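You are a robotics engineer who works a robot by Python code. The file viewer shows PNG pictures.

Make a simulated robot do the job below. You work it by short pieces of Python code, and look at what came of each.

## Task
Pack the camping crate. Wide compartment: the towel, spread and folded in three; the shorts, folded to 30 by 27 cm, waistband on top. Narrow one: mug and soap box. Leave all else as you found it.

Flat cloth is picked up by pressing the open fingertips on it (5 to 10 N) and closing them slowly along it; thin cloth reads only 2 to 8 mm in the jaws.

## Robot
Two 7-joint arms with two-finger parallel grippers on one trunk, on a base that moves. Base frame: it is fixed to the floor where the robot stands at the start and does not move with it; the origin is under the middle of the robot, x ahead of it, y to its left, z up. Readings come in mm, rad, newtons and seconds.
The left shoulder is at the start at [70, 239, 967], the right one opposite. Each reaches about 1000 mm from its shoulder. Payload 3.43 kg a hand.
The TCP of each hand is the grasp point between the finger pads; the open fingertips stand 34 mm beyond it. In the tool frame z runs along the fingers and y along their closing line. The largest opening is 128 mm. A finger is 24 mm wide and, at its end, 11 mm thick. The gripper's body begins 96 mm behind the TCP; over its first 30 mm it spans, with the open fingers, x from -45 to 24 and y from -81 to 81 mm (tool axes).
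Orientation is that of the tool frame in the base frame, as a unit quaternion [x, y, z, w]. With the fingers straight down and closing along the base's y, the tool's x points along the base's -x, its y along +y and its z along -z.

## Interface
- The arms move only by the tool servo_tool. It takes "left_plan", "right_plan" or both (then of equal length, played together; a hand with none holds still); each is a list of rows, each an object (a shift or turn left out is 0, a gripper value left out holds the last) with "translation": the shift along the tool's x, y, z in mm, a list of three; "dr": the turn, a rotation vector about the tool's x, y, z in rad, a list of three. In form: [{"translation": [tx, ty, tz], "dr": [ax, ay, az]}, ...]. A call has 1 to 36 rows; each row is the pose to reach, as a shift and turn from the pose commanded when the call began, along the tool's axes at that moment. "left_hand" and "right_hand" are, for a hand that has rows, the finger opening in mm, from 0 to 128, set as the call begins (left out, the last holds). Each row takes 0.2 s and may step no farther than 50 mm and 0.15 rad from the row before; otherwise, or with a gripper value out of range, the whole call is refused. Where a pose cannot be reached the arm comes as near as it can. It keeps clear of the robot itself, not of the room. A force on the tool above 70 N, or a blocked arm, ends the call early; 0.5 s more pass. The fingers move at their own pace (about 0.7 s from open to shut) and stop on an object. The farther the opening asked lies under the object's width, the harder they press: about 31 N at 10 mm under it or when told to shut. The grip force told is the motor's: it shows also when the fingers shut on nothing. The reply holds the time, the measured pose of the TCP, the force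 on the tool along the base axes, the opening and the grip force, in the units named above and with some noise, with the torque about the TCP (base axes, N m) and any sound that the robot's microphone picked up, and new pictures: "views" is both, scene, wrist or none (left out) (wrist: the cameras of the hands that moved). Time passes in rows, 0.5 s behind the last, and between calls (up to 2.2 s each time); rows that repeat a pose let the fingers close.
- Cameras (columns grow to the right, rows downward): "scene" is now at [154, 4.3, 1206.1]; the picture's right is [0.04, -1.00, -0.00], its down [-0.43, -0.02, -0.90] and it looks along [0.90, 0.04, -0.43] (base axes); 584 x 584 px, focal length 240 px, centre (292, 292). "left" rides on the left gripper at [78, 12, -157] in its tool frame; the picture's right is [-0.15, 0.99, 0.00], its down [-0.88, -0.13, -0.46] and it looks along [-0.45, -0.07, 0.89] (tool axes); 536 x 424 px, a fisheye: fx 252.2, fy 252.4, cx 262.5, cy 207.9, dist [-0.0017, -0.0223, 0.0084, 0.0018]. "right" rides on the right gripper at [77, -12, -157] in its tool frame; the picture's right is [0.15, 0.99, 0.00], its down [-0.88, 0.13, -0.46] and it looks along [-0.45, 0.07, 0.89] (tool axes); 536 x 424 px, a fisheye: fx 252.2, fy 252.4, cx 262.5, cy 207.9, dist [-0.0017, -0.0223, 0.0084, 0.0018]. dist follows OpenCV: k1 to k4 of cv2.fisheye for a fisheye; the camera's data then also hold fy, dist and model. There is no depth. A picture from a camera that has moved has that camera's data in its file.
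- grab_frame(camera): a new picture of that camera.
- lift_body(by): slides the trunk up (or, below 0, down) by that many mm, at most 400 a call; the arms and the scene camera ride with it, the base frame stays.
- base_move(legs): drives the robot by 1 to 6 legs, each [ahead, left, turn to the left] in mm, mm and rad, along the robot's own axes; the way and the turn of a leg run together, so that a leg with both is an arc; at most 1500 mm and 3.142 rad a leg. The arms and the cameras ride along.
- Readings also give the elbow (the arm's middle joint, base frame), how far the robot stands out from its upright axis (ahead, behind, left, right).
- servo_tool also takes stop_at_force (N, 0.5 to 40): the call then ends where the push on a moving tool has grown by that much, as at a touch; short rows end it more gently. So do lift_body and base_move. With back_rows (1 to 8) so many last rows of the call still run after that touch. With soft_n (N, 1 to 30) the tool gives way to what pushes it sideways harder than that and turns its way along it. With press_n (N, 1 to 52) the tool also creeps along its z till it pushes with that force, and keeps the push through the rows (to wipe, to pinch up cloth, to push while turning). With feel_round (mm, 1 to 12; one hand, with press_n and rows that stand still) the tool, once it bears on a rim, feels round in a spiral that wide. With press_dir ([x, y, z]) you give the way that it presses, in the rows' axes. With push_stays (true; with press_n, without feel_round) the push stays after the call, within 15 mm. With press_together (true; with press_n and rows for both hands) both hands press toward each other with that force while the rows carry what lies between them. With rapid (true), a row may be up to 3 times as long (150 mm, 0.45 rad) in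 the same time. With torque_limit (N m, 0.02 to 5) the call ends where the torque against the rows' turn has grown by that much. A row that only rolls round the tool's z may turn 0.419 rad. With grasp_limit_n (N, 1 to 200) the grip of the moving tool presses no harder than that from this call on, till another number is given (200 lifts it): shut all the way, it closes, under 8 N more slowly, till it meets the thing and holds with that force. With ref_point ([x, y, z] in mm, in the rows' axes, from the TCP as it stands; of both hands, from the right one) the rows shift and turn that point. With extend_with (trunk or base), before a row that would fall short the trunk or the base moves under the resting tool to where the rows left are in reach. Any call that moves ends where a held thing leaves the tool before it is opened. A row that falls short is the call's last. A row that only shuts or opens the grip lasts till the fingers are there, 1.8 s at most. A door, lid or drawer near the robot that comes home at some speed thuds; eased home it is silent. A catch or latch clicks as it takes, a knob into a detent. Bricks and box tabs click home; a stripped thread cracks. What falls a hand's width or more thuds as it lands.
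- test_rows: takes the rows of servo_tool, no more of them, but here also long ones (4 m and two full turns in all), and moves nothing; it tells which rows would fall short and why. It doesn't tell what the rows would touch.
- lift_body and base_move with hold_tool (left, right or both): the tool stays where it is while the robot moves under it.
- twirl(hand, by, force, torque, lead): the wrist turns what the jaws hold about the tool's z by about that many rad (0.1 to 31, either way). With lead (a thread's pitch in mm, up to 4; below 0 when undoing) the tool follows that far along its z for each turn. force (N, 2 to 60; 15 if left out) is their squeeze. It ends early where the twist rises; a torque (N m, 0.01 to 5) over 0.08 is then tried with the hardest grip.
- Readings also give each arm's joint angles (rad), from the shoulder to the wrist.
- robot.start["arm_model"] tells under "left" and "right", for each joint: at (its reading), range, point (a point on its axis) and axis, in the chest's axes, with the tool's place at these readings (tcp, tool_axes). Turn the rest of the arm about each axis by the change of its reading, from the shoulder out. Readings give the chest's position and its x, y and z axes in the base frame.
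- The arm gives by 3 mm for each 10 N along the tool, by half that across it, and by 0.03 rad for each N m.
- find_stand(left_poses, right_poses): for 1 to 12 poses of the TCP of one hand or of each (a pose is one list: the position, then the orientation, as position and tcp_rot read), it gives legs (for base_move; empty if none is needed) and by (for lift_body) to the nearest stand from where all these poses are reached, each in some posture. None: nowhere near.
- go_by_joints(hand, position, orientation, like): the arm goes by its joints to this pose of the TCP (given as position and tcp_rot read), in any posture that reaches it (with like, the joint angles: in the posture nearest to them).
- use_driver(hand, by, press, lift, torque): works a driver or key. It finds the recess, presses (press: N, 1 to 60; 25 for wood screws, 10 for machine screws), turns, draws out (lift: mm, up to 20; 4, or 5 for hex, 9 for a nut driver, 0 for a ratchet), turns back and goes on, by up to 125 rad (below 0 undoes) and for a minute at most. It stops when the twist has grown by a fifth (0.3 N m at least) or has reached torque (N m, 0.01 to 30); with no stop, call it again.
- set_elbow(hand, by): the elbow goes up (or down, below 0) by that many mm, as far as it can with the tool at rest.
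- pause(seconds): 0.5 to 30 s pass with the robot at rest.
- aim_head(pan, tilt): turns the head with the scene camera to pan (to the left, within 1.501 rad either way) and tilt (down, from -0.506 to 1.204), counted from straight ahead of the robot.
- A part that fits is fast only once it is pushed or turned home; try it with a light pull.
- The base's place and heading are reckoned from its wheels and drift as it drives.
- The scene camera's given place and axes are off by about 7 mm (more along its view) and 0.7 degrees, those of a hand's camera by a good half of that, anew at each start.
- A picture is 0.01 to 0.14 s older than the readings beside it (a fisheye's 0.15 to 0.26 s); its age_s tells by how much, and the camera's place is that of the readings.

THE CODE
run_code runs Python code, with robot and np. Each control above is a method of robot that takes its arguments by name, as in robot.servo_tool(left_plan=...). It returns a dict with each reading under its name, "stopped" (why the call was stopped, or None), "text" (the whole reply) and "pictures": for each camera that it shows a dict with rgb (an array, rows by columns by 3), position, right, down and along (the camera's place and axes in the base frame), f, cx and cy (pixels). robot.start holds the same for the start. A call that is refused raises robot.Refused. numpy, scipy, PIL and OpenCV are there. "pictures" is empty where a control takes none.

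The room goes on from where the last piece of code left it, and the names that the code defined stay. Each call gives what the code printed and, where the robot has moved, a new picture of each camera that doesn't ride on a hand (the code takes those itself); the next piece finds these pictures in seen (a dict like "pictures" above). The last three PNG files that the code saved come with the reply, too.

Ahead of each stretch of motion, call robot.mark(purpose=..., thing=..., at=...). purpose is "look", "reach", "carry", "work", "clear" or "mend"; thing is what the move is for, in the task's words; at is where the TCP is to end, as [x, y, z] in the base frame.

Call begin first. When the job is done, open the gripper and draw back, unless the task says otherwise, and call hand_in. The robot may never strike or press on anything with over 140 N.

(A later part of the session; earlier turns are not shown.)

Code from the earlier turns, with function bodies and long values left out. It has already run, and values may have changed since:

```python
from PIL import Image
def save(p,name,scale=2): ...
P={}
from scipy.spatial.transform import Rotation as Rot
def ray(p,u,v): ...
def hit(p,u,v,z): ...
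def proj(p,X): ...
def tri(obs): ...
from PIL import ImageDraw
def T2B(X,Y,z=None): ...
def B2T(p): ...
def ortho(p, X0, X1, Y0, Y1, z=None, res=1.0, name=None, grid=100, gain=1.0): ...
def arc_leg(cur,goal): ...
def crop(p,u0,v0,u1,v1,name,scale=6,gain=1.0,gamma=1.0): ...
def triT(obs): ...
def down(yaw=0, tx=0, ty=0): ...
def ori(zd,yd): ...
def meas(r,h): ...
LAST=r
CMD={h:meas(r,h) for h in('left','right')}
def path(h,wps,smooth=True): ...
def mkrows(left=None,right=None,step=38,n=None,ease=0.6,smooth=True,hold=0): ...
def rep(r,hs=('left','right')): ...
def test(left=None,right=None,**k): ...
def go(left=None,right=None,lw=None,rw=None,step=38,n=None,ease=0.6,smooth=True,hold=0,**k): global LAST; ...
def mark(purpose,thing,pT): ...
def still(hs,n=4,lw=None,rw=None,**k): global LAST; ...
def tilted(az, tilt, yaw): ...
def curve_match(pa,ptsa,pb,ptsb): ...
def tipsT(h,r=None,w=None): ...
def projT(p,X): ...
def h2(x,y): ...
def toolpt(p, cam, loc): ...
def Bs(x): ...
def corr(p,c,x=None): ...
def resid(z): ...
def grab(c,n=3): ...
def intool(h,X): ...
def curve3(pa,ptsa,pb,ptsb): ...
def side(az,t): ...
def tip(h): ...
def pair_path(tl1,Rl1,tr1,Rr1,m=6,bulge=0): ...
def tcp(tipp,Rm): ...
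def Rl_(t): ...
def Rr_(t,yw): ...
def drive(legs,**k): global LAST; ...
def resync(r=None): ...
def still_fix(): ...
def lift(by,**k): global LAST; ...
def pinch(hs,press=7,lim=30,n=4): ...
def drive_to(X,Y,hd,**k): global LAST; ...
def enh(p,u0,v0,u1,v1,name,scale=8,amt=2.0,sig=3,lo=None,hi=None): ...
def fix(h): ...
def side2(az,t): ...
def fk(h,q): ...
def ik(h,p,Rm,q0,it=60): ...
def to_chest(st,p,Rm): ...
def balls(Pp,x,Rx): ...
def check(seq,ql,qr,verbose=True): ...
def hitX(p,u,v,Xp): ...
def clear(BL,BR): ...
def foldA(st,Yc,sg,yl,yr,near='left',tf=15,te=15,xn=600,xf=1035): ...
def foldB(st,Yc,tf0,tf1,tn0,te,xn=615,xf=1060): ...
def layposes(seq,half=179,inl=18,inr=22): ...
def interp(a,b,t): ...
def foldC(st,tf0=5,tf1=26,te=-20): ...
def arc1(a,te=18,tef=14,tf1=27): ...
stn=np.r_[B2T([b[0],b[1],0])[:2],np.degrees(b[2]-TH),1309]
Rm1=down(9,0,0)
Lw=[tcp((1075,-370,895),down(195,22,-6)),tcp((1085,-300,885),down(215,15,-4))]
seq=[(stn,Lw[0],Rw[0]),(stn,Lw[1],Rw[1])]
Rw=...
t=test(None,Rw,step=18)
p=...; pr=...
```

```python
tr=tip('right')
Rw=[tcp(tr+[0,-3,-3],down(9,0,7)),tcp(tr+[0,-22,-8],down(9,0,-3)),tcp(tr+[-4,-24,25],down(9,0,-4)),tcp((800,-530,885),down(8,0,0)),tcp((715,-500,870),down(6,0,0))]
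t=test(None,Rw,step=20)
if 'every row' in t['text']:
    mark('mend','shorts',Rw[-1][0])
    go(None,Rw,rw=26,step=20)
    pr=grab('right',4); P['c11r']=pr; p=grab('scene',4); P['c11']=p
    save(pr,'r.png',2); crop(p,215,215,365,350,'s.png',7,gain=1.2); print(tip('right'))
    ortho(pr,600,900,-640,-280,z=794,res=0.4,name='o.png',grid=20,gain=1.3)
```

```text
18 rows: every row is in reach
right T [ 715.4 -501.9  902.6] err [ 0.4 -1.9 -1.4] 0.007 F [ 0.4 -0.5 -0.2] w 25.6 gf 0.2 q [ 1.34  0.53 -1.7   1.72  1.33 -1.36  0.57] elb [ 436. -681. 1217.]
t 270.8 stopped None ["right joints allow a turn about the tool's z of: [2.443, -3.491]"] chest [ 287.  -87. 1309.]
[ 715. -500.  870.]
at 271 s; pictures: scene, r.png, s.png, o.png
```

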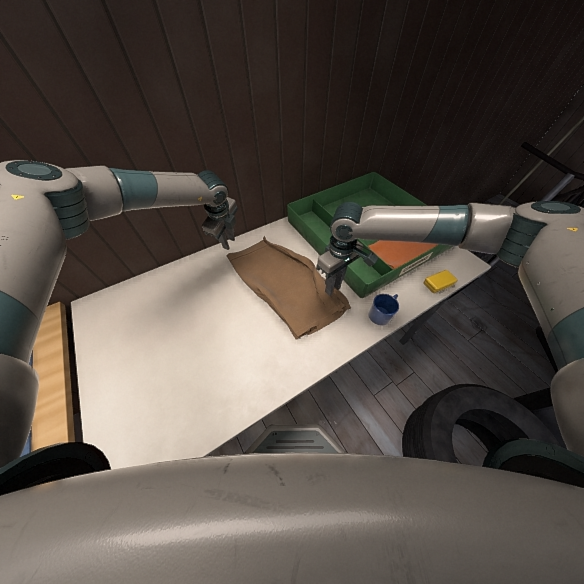

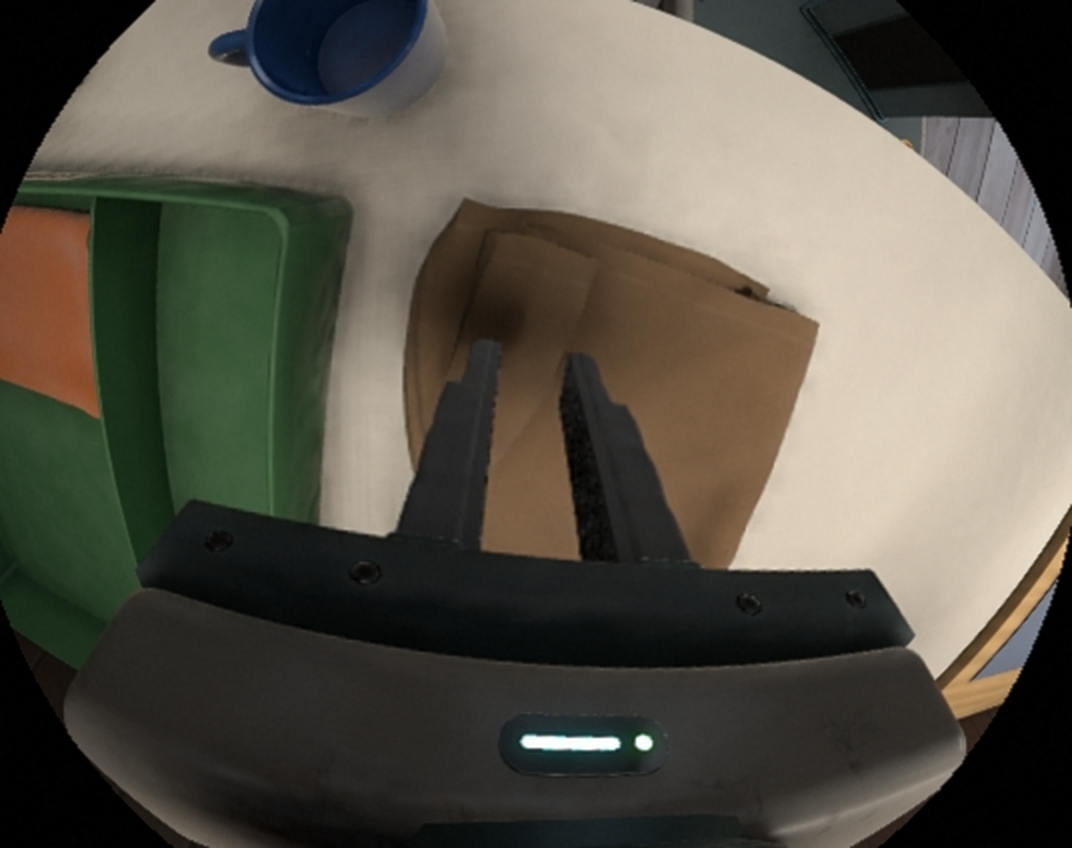

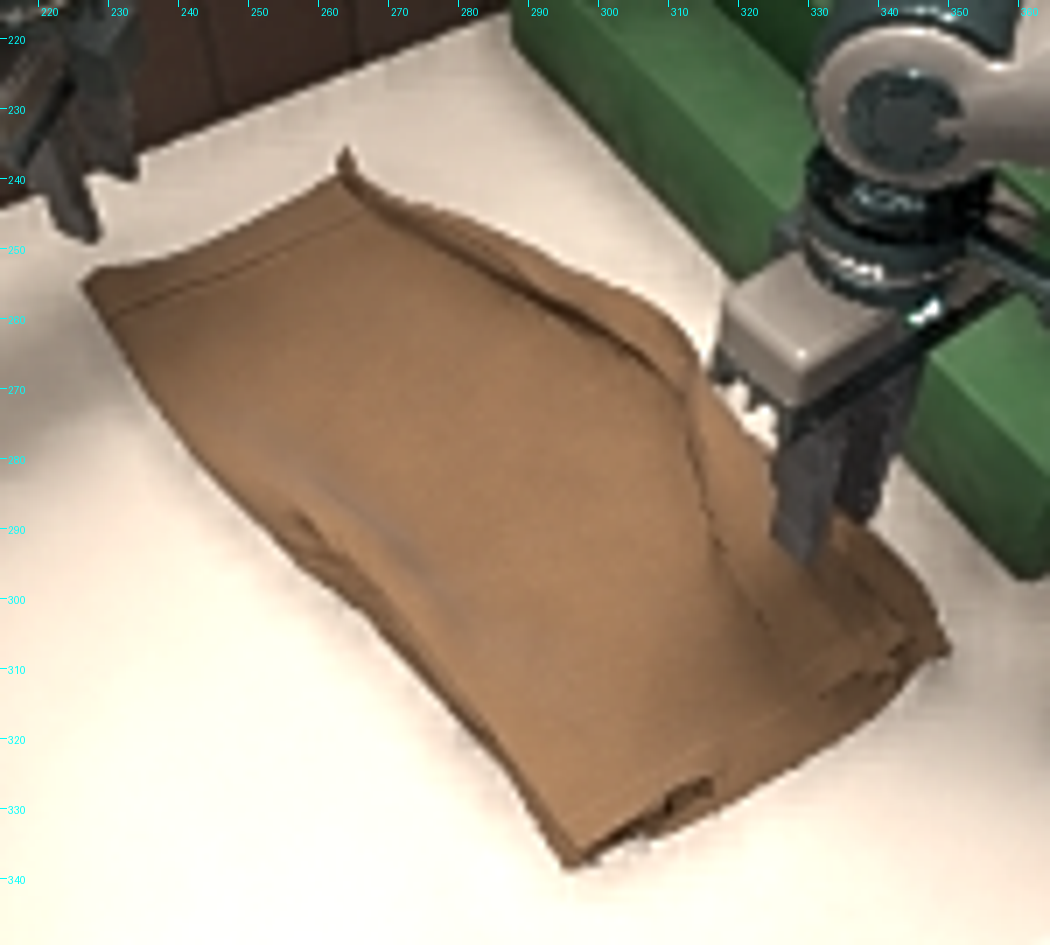

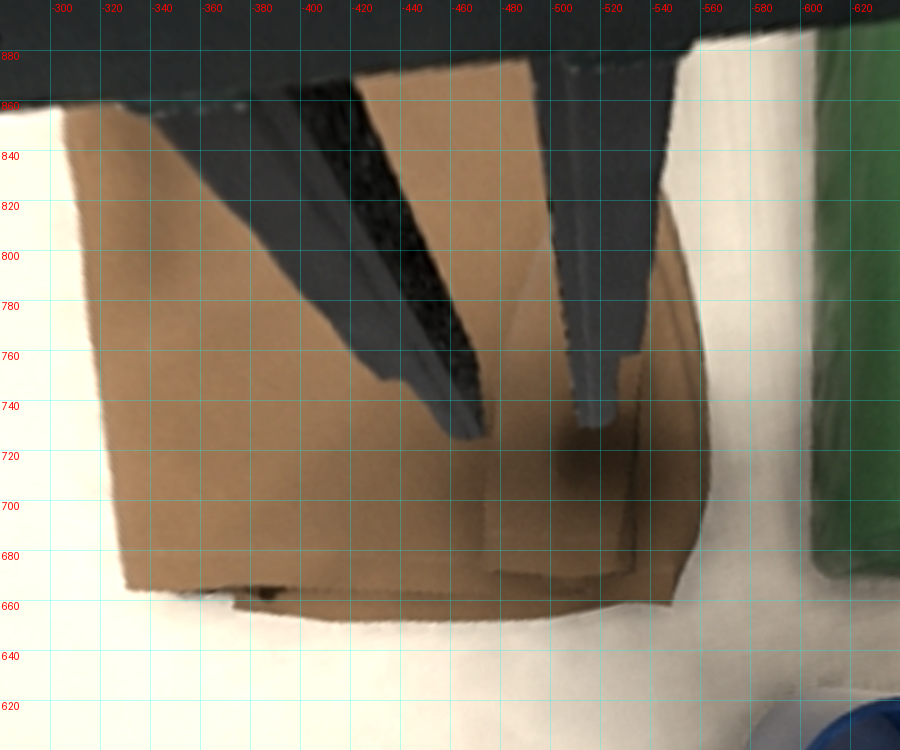

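```python
print(list(P.keys()))
ks=[k for k in P if P[k]['rgb'].shape[0]==584]
ks=ks[-24:-10]
print(ks)
W=Image.new('RGB',(5*292,3*292))
for i,k in enumerate(ks):
    im=Image.fromarray(np.asarray(P[k]['rgb']).astype(np.uint8)).resize((292,292)); ImageDraw.Draw(im).text((4,4),k,fill=(255,255,0)); W.paste(im,((i%5)*292,(i//5)*292))
W.save('m.png')
```

```text
['scene', 'left', 'right', 's1', 's2', 'l2', 'r2', 'l3', 'r3', 's3', 'r4', 'l5', 'r5', 's5', 's6', 'r6', 'l6', 'l7', 'r7', 's7', 'l8', 'r8', 's8', 'l9', 'r9', 's9', 'l10', 'r10', 's10', 'l11', 'r11', 's11', 'l12', 'r12', 's12', 's13', 'l14', 'r14', 's14', 'l15', 'r15', 's15', 'l16', 'r16', 's16', 'l17', 'r17', 's17', 'l18', 'r18', 's18', 'l19', 'r19', 's19', 'l20', 'r20', 's20', 'l21', 'r21', 's21', 'l22', 'r22', 's22', 'l23', 'r23', 's23', 'l24', 'r24', 's24', 'l25', 'r25', 's25', 'l26', 'r26', 's26', 'l27', 'r27', 's27', 'l28', 'r28', 'l29', 'l30', 'r30', 's30', 'r31', 's31', 'r32', 's32', 'r33', 's33', 'l34', 'r34', 's34', 'l35', 'r35', 's35', 'l36', 'r36', 's36', 'c0', 'c0l', 'c0r', 'c1', 'c1l', 'c1r', 'c2', 'c2l', 'c2r', 'c3l', 'c3r', 'c4l', 'c4r', 'c5', 'c5l', 'c5r', 'c6', 'c6l', 'c6r', 'c7', 'c7l', 'c7r', 'c8', 'c8r', 'c9r', 'c9', 'c10r', 'c10', 'c11r', 'c11']
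['s21', 's22', 's23', 's24', 's25', 's26', 's27', 's30', 's31', 's32', 's33', 's34', 's35', 's36']
at 271 s; pictures: m.png
```

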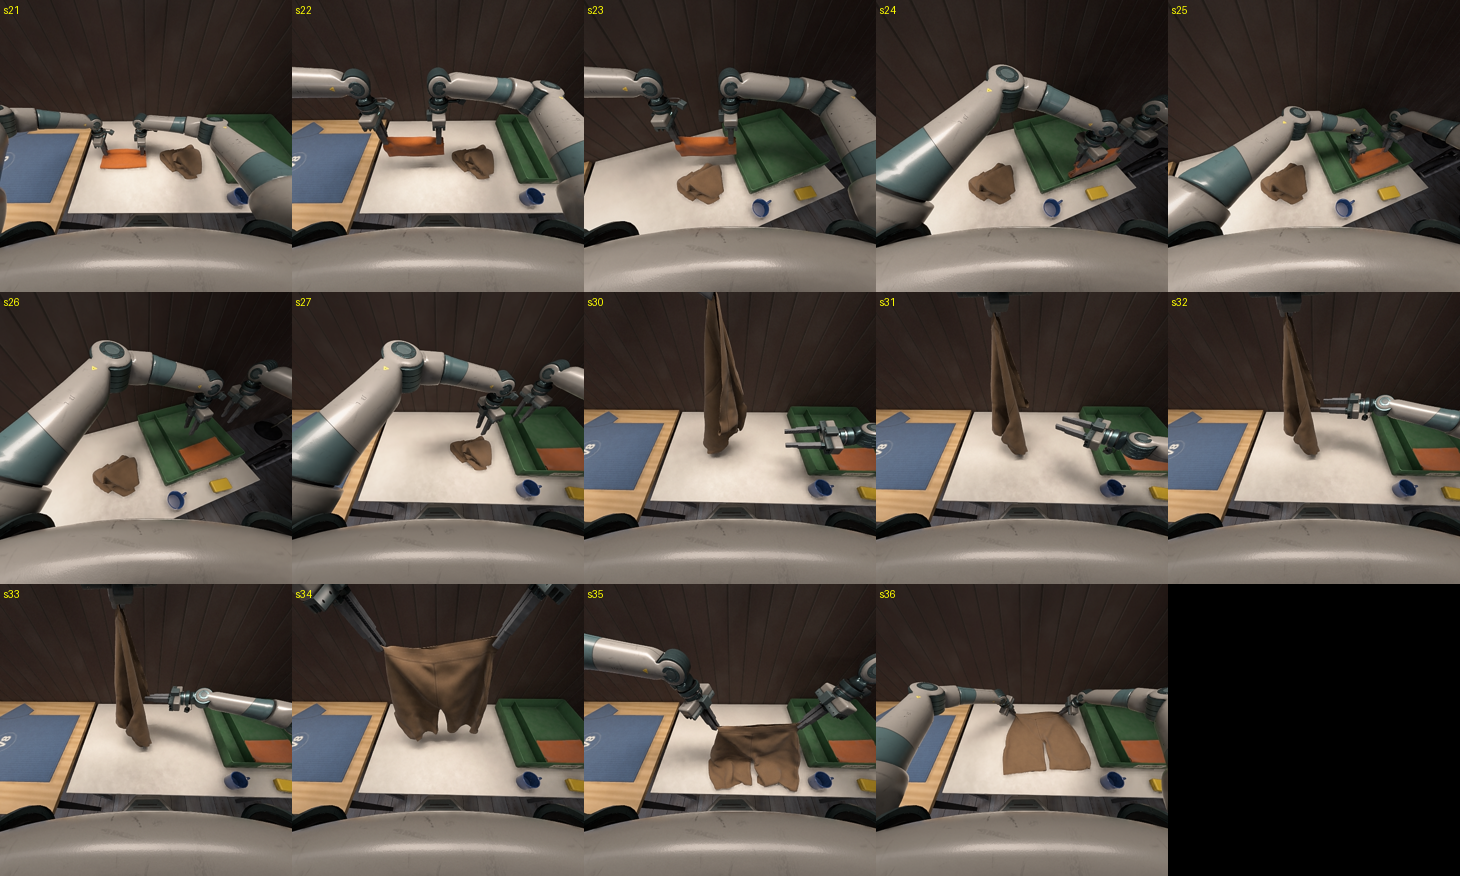

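```python
crop(P['s34'],150,80,450,350,'a.png',4,gain=1.4)
crop(P['s35'],220,240,470,440,'b.png',5,gain=1.4)
for k in ['s34','s35','s36']: print(B2T(P[k]['position']))
print(hit(P['s35'],280,405,785), B2T(hit(P['s35'],280,405,785)),B2T(hit(P['s35'],425,410,785)))
```

```text
[ 432.848 -156.593 1505.623]
[ 432.449 -158.028 1505.721]
[ 434.678 -157.808 1504.523]
[395.447 409.818 785.   ] [ 557.509 -116.242  785.   ] [ 542.889 -510.098  785.   ]
at 271 s; pictures: a.png, b.png
```

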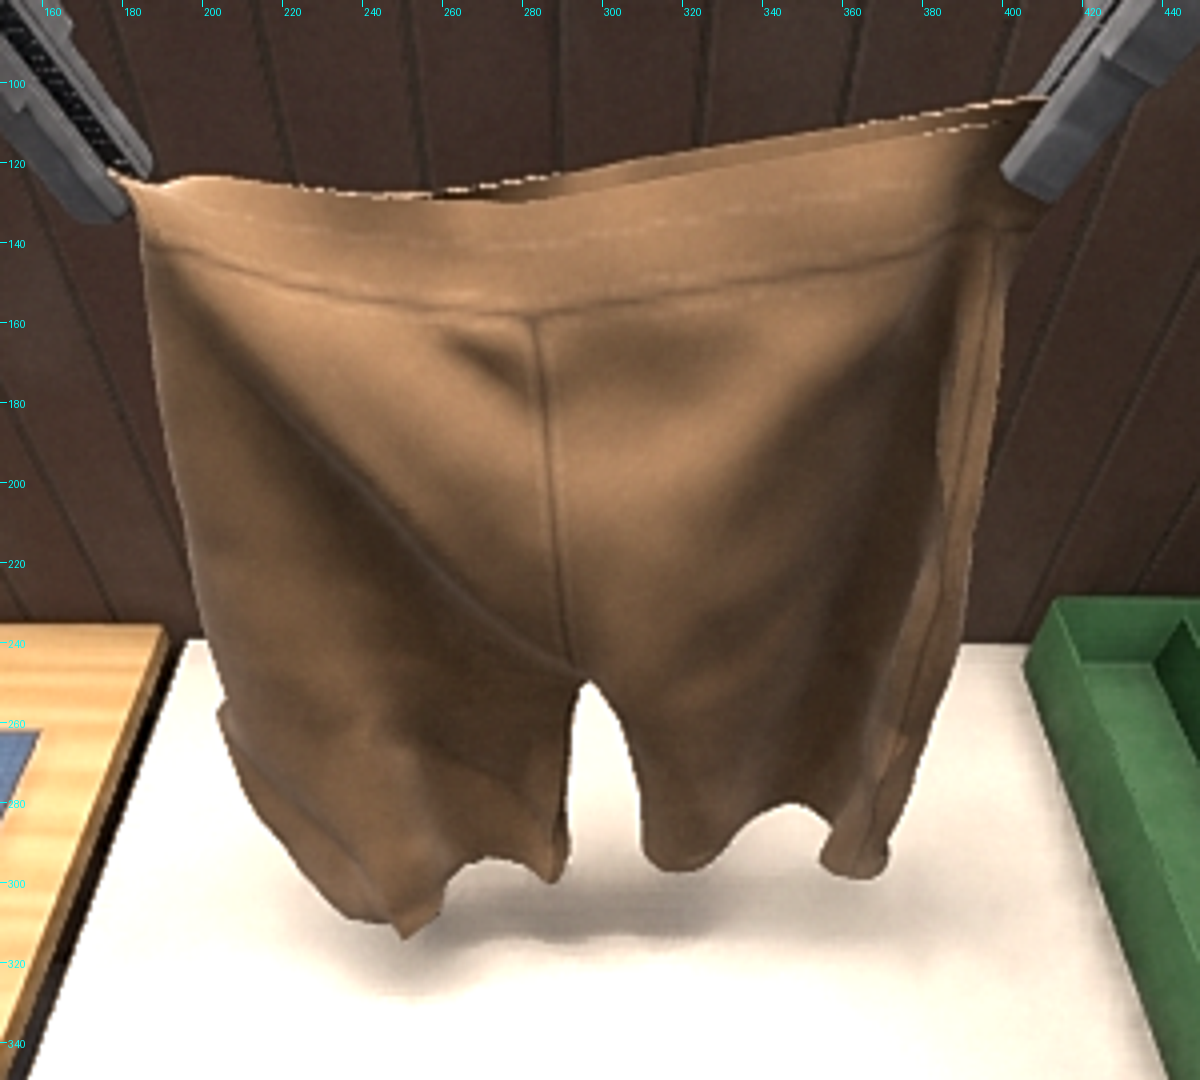

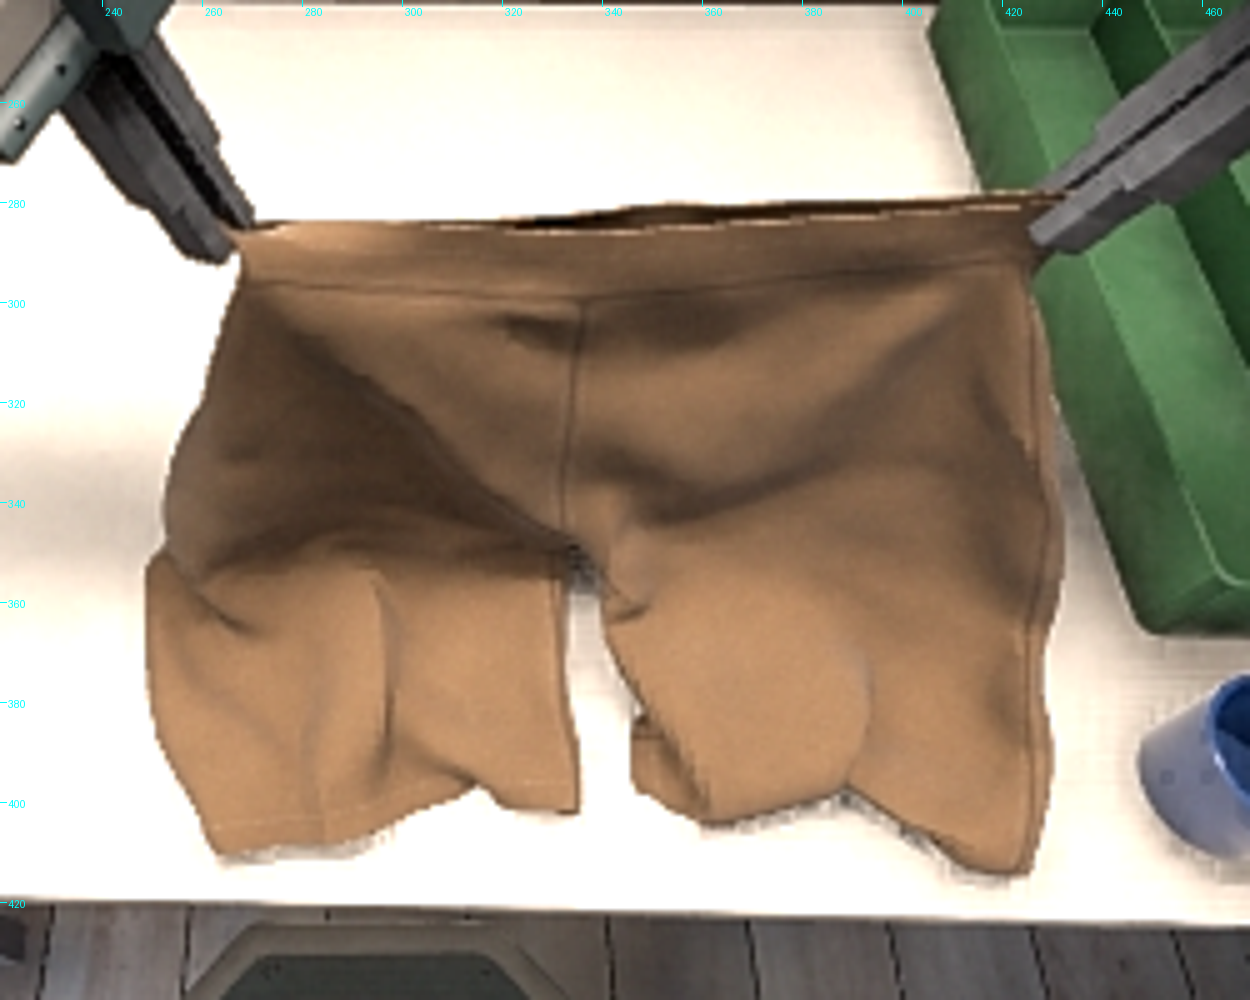

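```python
Rs=down(90,0,0)
Rw=[tcp((735,-465,850),down(55,0,0)),tcp((750,-443,812),down(86,0,0)),tcp((751,-448,791.5),Rs)]
t=test(None,Rw,step=25)
if 'every row' in t['text']:
    mark('mend','shorts',tcp((754,-575,791.5),Rs)[0])
    go(None,Rw,rw=116,step=25)
    pr=grab('right',4); P['c12r']=pr
    save(pr,'r.png',2)
    t=test(None,[tcp((754,-575,791.5),Rs)],step=16)
```

```text
22 rows: every row is in reach
right T [ 751.1 -449.1  824.1] err [ 0.1 -1.1 -1.4] 0.005 F [-0.  -0.1  0.1] w 116.3 gf 0.1 q [ 1.3   0.34 -1.84  1.54  1.3  -1.21 -0.84] elb [ 494. -630. 1190.]
t 275.6 stopped None ["right joints allow a turn about the tool's z of: [4.014, -2.094]"] chest [ 288.  -87. 1309.]
10 rows: every row is in reach
at 276 s; pictures: scene, r.png
```

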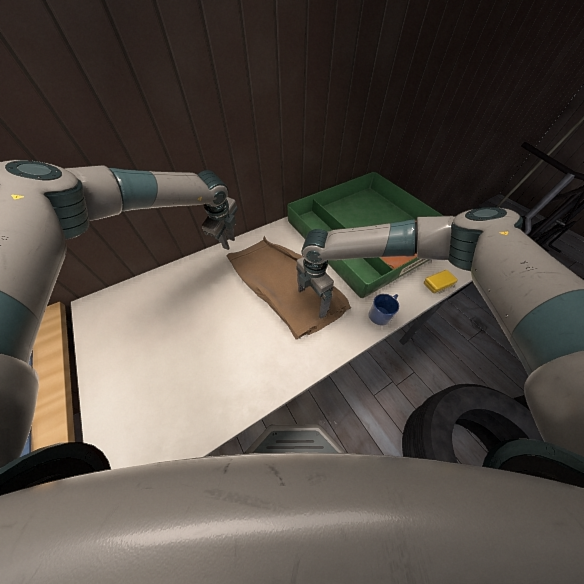

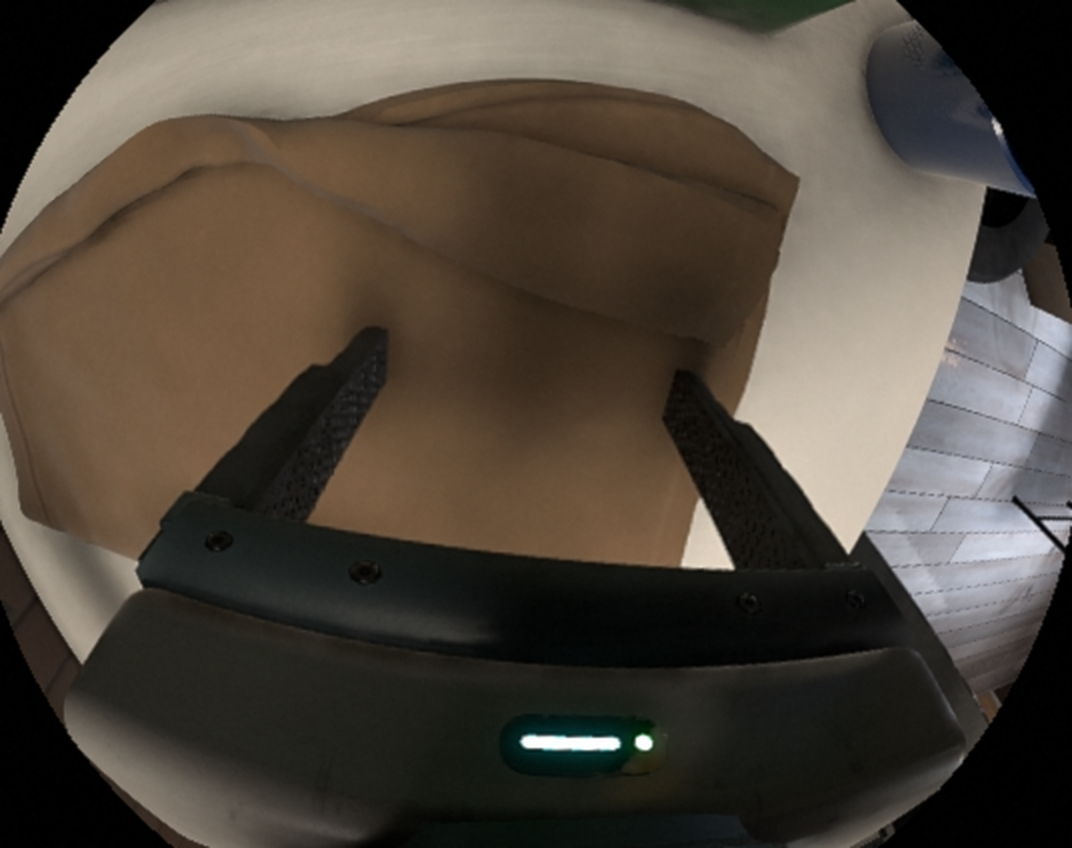

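```python
go(None,[tcp((752,-470,790.7),Rs),tcp((755,-573,790.7),Rs)],step=16)
pr=grab('right',4); P['c13r']=pr; p=grab('scene',4); P['c13']=p
save(pr,'r.png',2); crop(p,215,215,365,350,'s.png',7,gain=1.2)
```

```text
right T [ 754.9 -573.9  823.6] err [-0.1 -0.9 -1.1] 0.002 F [0.5 1.8 0.6] w 116.3 gf 0.1 q [ 1.31  0.46 -1.82  1.36  1.4  -1.17 -1.16] elb [ 456. -663. 1199.]
t 278.0 stopped None ["right joints allow a turn about the tool's z of: [4.189, -1.745]"] chest [ 287.  -87. 1309.]
at 278 s; pictures: scene, r.png, s.png
```

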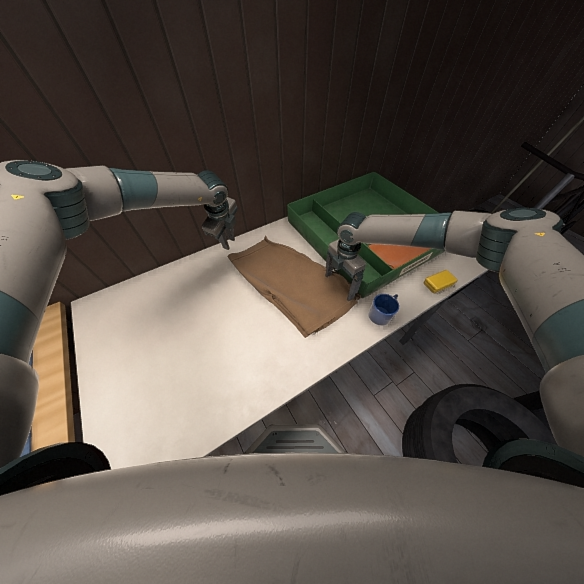

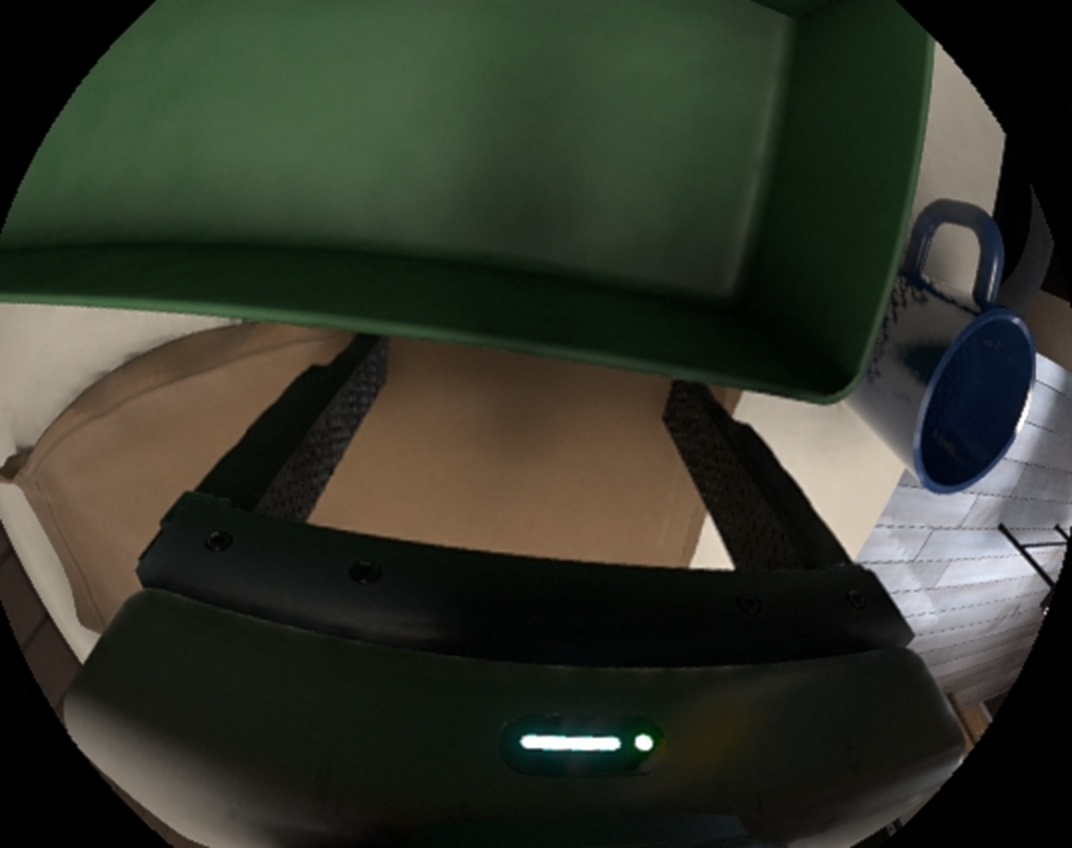

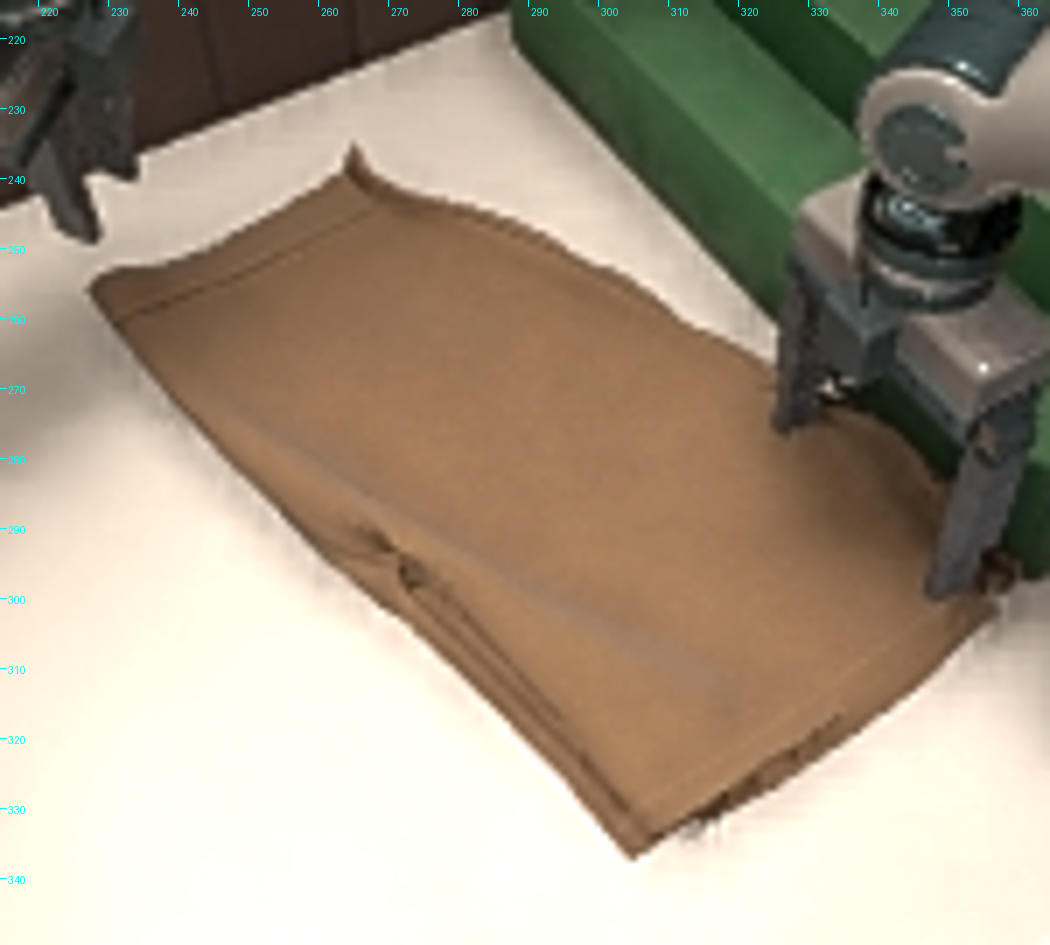

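```python
Rw=[tcp((755,-571,815),Rs),tcp((775,-560,870),Rs),tcp((850,-530,900),down(90,4,0))]
t=test(None,Rw,step=28)
if 'every row' in t['text']:
    mark('clear','shorts',Rw[-1][0])
    go(None,Rw,rw=52,step=28)
    pr=grab('right',4); P['c14r']=pr; p=grab('scene',4); P['c14']=p
    save(pr,'r.png',2); crop(p,215,215,365,350,'s.png',7,gain=1.2)
    ortho(p,560,1200,-660,-180,z=790,res=0.6,name='o.png',grid=50)
```

```text
8 rows: every row is in reach
right T [ 847.9 -531.5  932.4] err [ 0.3 -1.5 -1.5] 0.002 F [-0.4  0.   0. ] w 51.9 gf 0.0 q [ 1.44  0.32 -1.74  1.26  1.48 -1.27 -1.15] elb [ 513. -629. 1251.]
t 280.2 stopped None ["right joints allow a turn about the tool's z of: [4.189, -1.745]"] chest [ 288.  -87. 1309.]
at 280 s; pictures: scene, r.png, s.png, o.png
```

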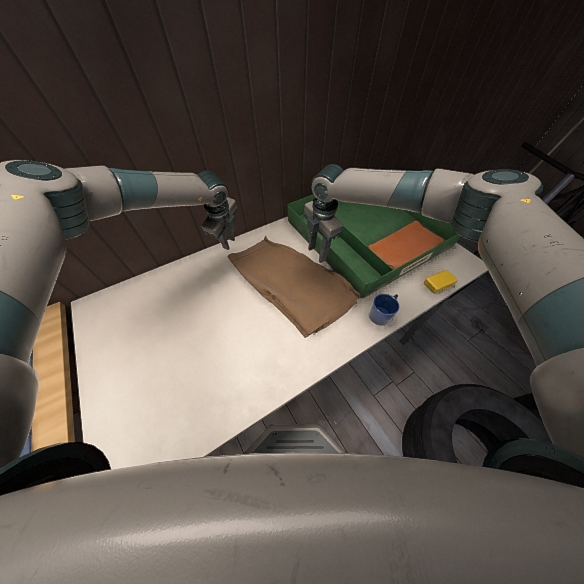

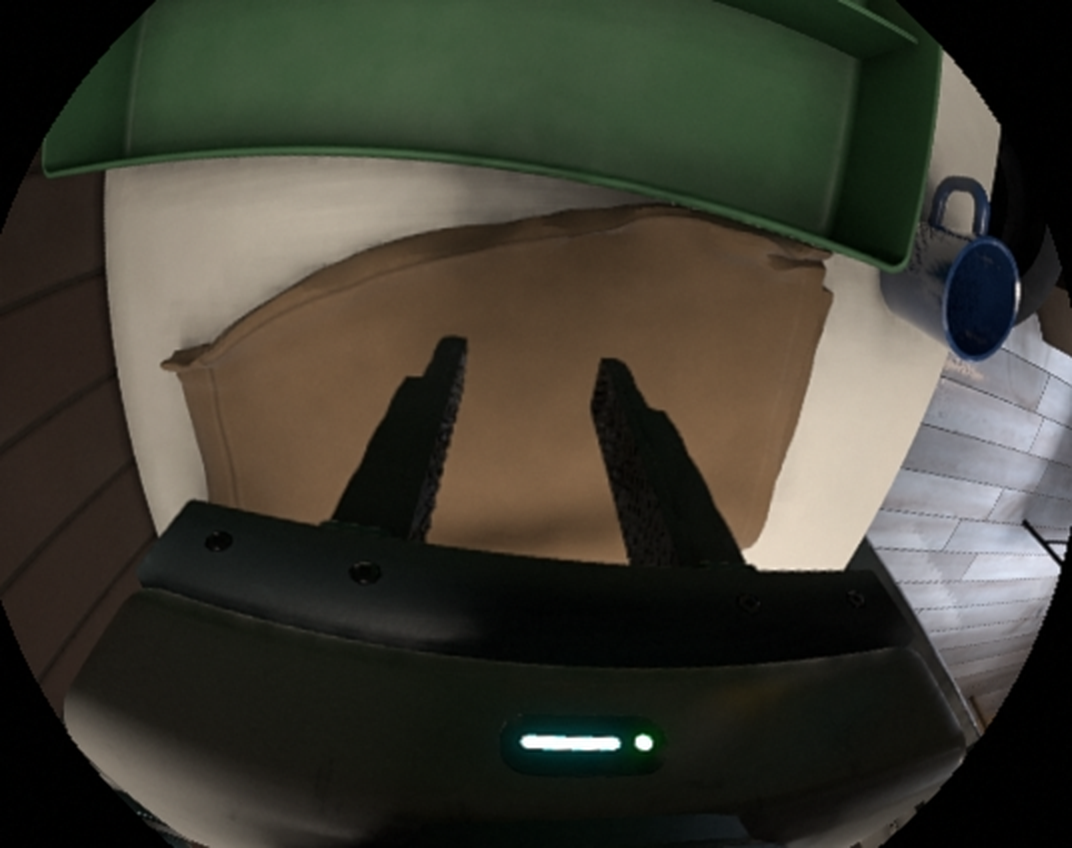

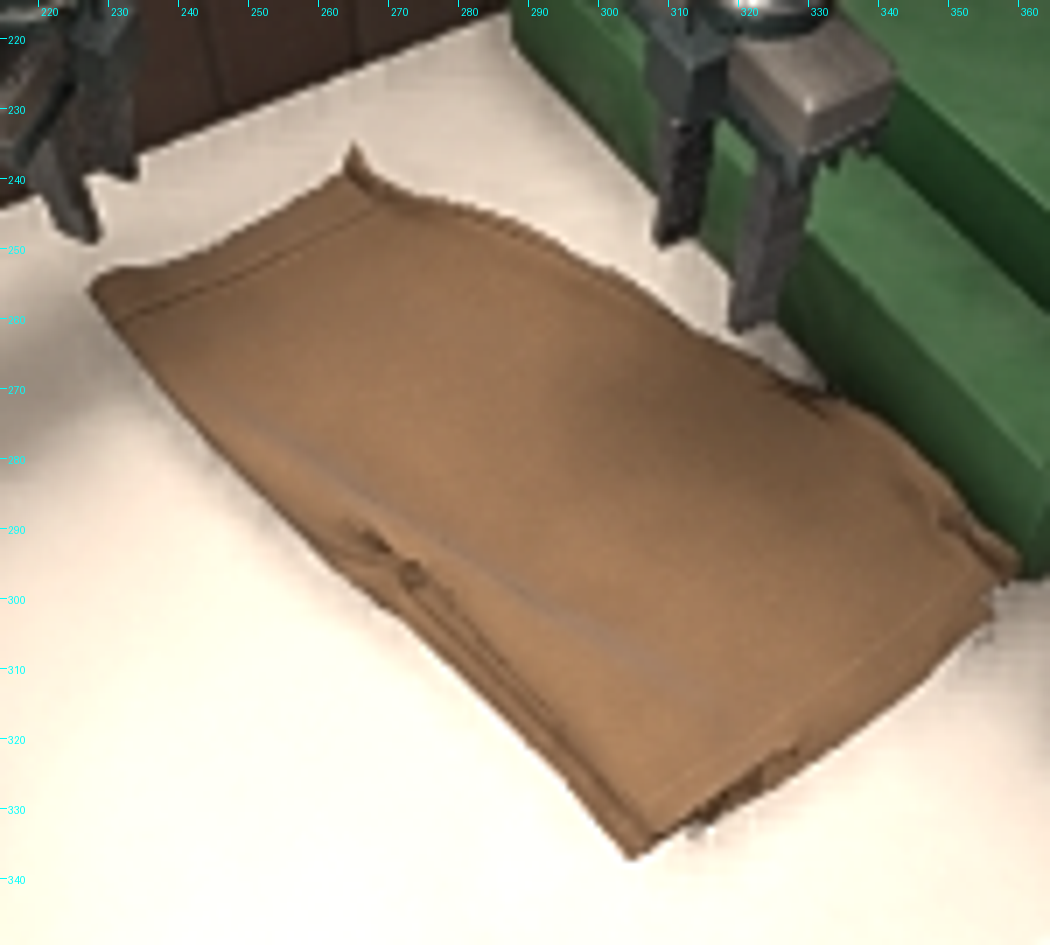

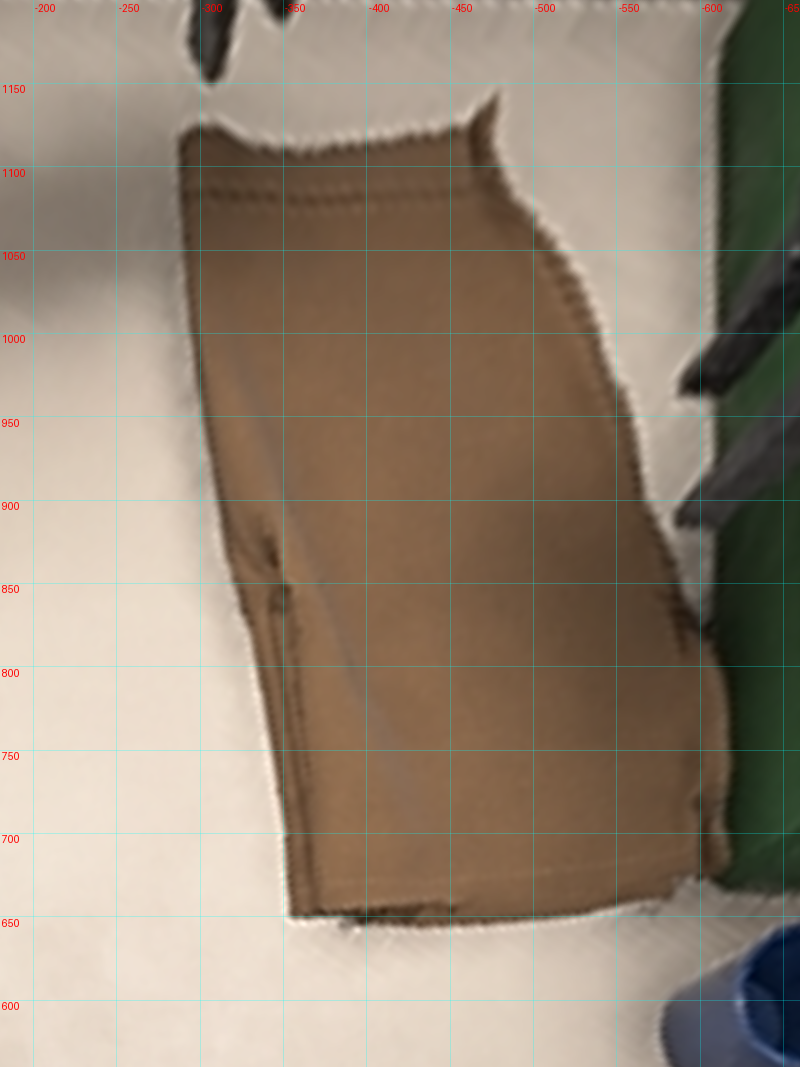

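```python
ua=np.array([np.cos(np.radians(8)),np.sin(np.radians(8))]); va=np.array([-ua[1],ua[0]])
def arc2(a,l0,r0,l1,r1,H=150,le=22,yl=90,yr=90,dy=16,sl=-8,sr=9,z0=783,z1=812,t0=-5):
    u=a/np.pi; w=(1-np.cos(a))/2; hh=np.sin(a); lean=t0+(le-t0)*u
    out=[]
    for p0_,p1_,y0,s_ in((l0,l1,yl,sl),(r0,r1,yr,sr)):
        Rm=Rot.from_euler('z',dy*u,degrees=True).as_matrix()@down(y0,lean,s_)
        out.append(tcp(np.r_[np.array(p0_)+(np.array(p1_)-np.array(p0_))*w,z0+H*hh+(z1-z0)*u],Rm))
    return tuple(out)
st2=np.array([372,-365,0,1309.])
ql,qr=np.array(LAST['left_joint angles']),np.array(LAST['right_joint angles'])
for yl in (90,270):
    print('left yaw',yl)
    a0=arc2(0,(1097,-315),(1097,-442),(693,-368),(725,-489),yl=yl)
    pre=[(stn+(st2-stn)*t,CMD['left'],None) for t in np.linspace(0,1,6)]
    q=ql
    for st,(a,b),_ in pre: q=ik('left',*to_chest(st,a,b),q)[0]
    for t in np.linspace(0,1,8): q=ik('left',*to_chest(st2,*interp(CMD['left'],a0[0],t)),q)[0]
    seq=[(st2,)+arc2(a,(1097,-315),(1097,-442),(693,-368),(725,-489),yl=yl) for a in np.linspace(0,np.pi,7)]
    check(seq,q,qr)
ortho(P['c14'],-400,700,-1250,-300,z=200,res=1.5,name='o.png',gain=2)
```

```text
left yaw 90
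[  0.   0.  22. 307.] [742. 737.] [ 1.3  0.1 -1.8  0.7 -1.3  1.2 -1. ] [ 1.2  0.2 -1.7  0.7  1.6 -1.2 -1. ]
[  0.   0.  22. 342.] [672. 670.] [ 1.5  0.3 -1.9  1.2 -1.4  1.1 -0.6] [ 1.4  0.3 -1.7  1.2  1.6 -1.2 -0.8]
[  0.   0.  21. 351.] [570. 570.] [ 1.6  0.4 -2.   1.7 -1.6  1.  -0.2] [ 1.5  0.5 -1.7  1.7  1.5 -1.2 -0.5]
[  0.   0.  20. 260.] [458. 456.] [ 1.7  0.4 -2.   2.1 -1.8  1.   0.3] [ 1.5  0.6 -1.8  2.1  1.3 -1.2 -0.2]
[  0.   0.  19. 150.] [370. 353.] [ 1.6  0.2 -2.   2.3 -2.1  1.3  0.8] [ 1.5  0.7 -1.8  2.4  1.  -1.2  0. ]
[ 0. 23. 24. 72.] [339. 311.] [ 1.4  0.1 -2.1  2.4 -2.4  1.5  1.2] [ 1.3  0.7 -2.   2.5  0.6 -1.3  0.2]
[ 0.  0. 19. 32.] [372. 322.] [ 1.3 -0.  -2.3  2.3 -2.5  1.7  1.3] [ 1.1  0.7 -2.1  2.5  0.3 -1.3  0.2]
left yaw 270
[  0.   0.  75. 307.] [742. 737.] [ 1.3  0.1 -1.8  0.7 -1.3  1.2  2.1] [ 1.2  0.2 -1.7  0.7  1.6 -1.2 -1. ]
[  0.   0.  75. 342.] [672. 670.] [ 1.5  0.3 -1.9  1.2 -1.4  1.1  2.5] [ 1.4  0.3 -1.7  1.2  1.6 -1.2 -0.8]
[  0.   0.  74. 351.] [570. 570.] [ 1.6  0.4 -2.   1.7 -1.6  1.   3. ] [ 1.5  0.5 -1.7  1.7  1.5 -1.2 -0.5]
[  1.   0.  73. 249.] [458. 456.] [ 0.8  0.3 -0.9  2.1 -2.3  2.   3. ] [ 1.5  0.6 -1.8  2.1  1.3 -1.2 -0.2]
[145.   0.  50. 151.] [363. 353.] [ 0.6  0.2 -1.   2.4 -2.6  2.   3. ] [ 1.5  0.7 -1.8  2.4  1.  -1.2  0. ]
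[165.  23.  57.  62.] [329. 311.] [ 0.4  0.1 -1.2  2.5 -2.9  2.   3. ] [ 1.3  0.7 -2.   2.5  0.6 -1.3  0.2]
[212.   0.  71.  23.] [355. 322.] [ 0.3  0.2 -1.3  2.4 -2.9  2.   3. ] [ 1.1  0.7 -2.1  2.5  0.3 -1.3  0.2]
at 280 s; pictures: o.png
```

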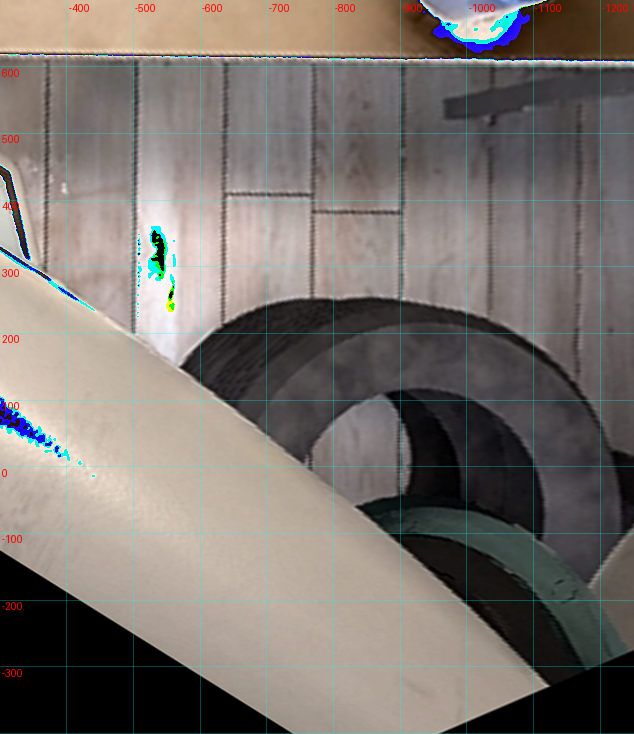

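```python
st2=np.array([403,-380,0,1395.])
kw2=dict(sl=-9,sr=11)
a0=arc2(0,(1097,-313),(1097,-443),(693,-366),(725,-490),**kw2)
q=ql
for t in np.linspace(0,1,6): q=ik('left',*to_chest(stn+(st2-stn)*t,*CMD['left']),q)[0]
for t in np.linspace(0,1,8): q=ik('left',*to_chest(st2,*interp(CMD['left'],a0[0],t)),q)[0]
w=check([(st2,)+arc2(a,(1097,-313),(1097,-443),(693,-366),(725,-490),**kw2) for a in np.linspace(0,np.pi,7)],q,qr)
if w[0]<3:
    mark('reach','shorts',a0[1][0])
    r=drive_to(403,-380,0,hold_tool='left')
    resync()
    r=lift(86,hold_tool='both')
    resync()
    p=grab('scene',4); P['c15']=p
    pl=grab('left',3); pr=grab('right',3); P['c15l']=pl; P['c15r']=pr
    save(p,'s.png',2); save(pr,'r.png',2); ortho(p,560,1200,-660,-180,z=790,res=0.6,name='o.png',grid=50)
    print(tip('left'),tip('right'))
```

```text
[  0.   0.  35. 285.] [746. 746.] [ 1.2  0.1 -1.9  0.7 -1.3  1.  -1.1] [ 1.1  0.1 -1.7  0.7  1.6 -1.1 -1.1]
[  0.   0.  35. 333.] [667. 671.] [ 1.4  0.3 -2.1  1.2 -1.4  0.9 -0.6] [ 1.2  0.3 -1.7  1.2  1.5 -1.1 -0.8]
[  0.   0.  34. 345.] [560. 568.] [ 1.6  0.3 -2.2  1.7 -1.7  0.8 -0.1] [ 1.3  0.5 -1.8  1.7  1.3 -1.  -0.4]
[  0.   0.  33. 244.] [450. 457.] [ 1.6  0.3 -2.2  2.1 -2.1  0.9  0.5] [ 1.4  0.6 -1.9  2.1  1.1 -1.1 -0.1]
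[  0.   0.  32. 135.] [373. 368.] [ 1.4  0.3 -2.2  2.3 -2.4  1.3  0.9] [ 1.3  0.7 -1.9  2.3  0.7 -1.2  0.1]
[ 0.  0. 32. 49.] [364. 341.] [ 1.2  0.1 -2.3  2.4 -2.6  1.6  1.2] [ 1.1  0.7 -2.   2.4  0.4 -1.3  0.2]
[ 0.  0. 31. 75.] [414. 382.] [ 1.1  0.  -2.4  2.2 -2.8  1.6  1.3] [ 0.9  0.7 -2.1  2.3  0.1 -1.2  0.2]
left T [1077.4 -301.5  914.8] err [-1.2 -1.  -3.5] 0.002 F [ 0.9  0.8 -0.6] w 29.6 gf 0.1 q [ 1.57  0.4  -2.02  1.63 -1.88  0.98  1.99] elb [ 883.  -10. 1293.]
right T [1119.9 -473.   932.1] err [ 0.3 -1.5 -1.5] 0.546 F [ 0.3 -0.4 -0.3] w 51.9 gf 0.1 q [ 1.44  0.32 -1.74  1.26  1.48 -1.27 -1.15] elb [ 885. -731. 1250.]
t 287.8 stopped None [] chest [ 411. -385. 1309.]
robot T [ 402. -386.    0.] -0.5
left T [1077.5 -301.6  913.8] err [-2.   1.  -1.5] 0.003 F [ 0.7  1.  -0.5] w 29.6 gf 0.1 q [ 1.43  0.35 -2.06  1.5  -1.97  0.89  2.  ] elb [ 882.  -27. 1321.]
right T [1119.6 -472.6  931.4] err [ 0.  -1.  -1.5] 0.0 F [ 0.2  0.5 -0.3] w 51.9 gf 0.1 q [ 1.32  0.27 -1.77  1.14  1.43 -1.17 -1.2 ] elb [ 879. -711. 1285.]
t 289.7 stopped None [] chest [ 411. -385. 1393.]
[1088.218 -304.89   882.506] [1121.647 -470.311  898.983]
at 290 s; pictures: scene, s.png, r.png, o.png
```

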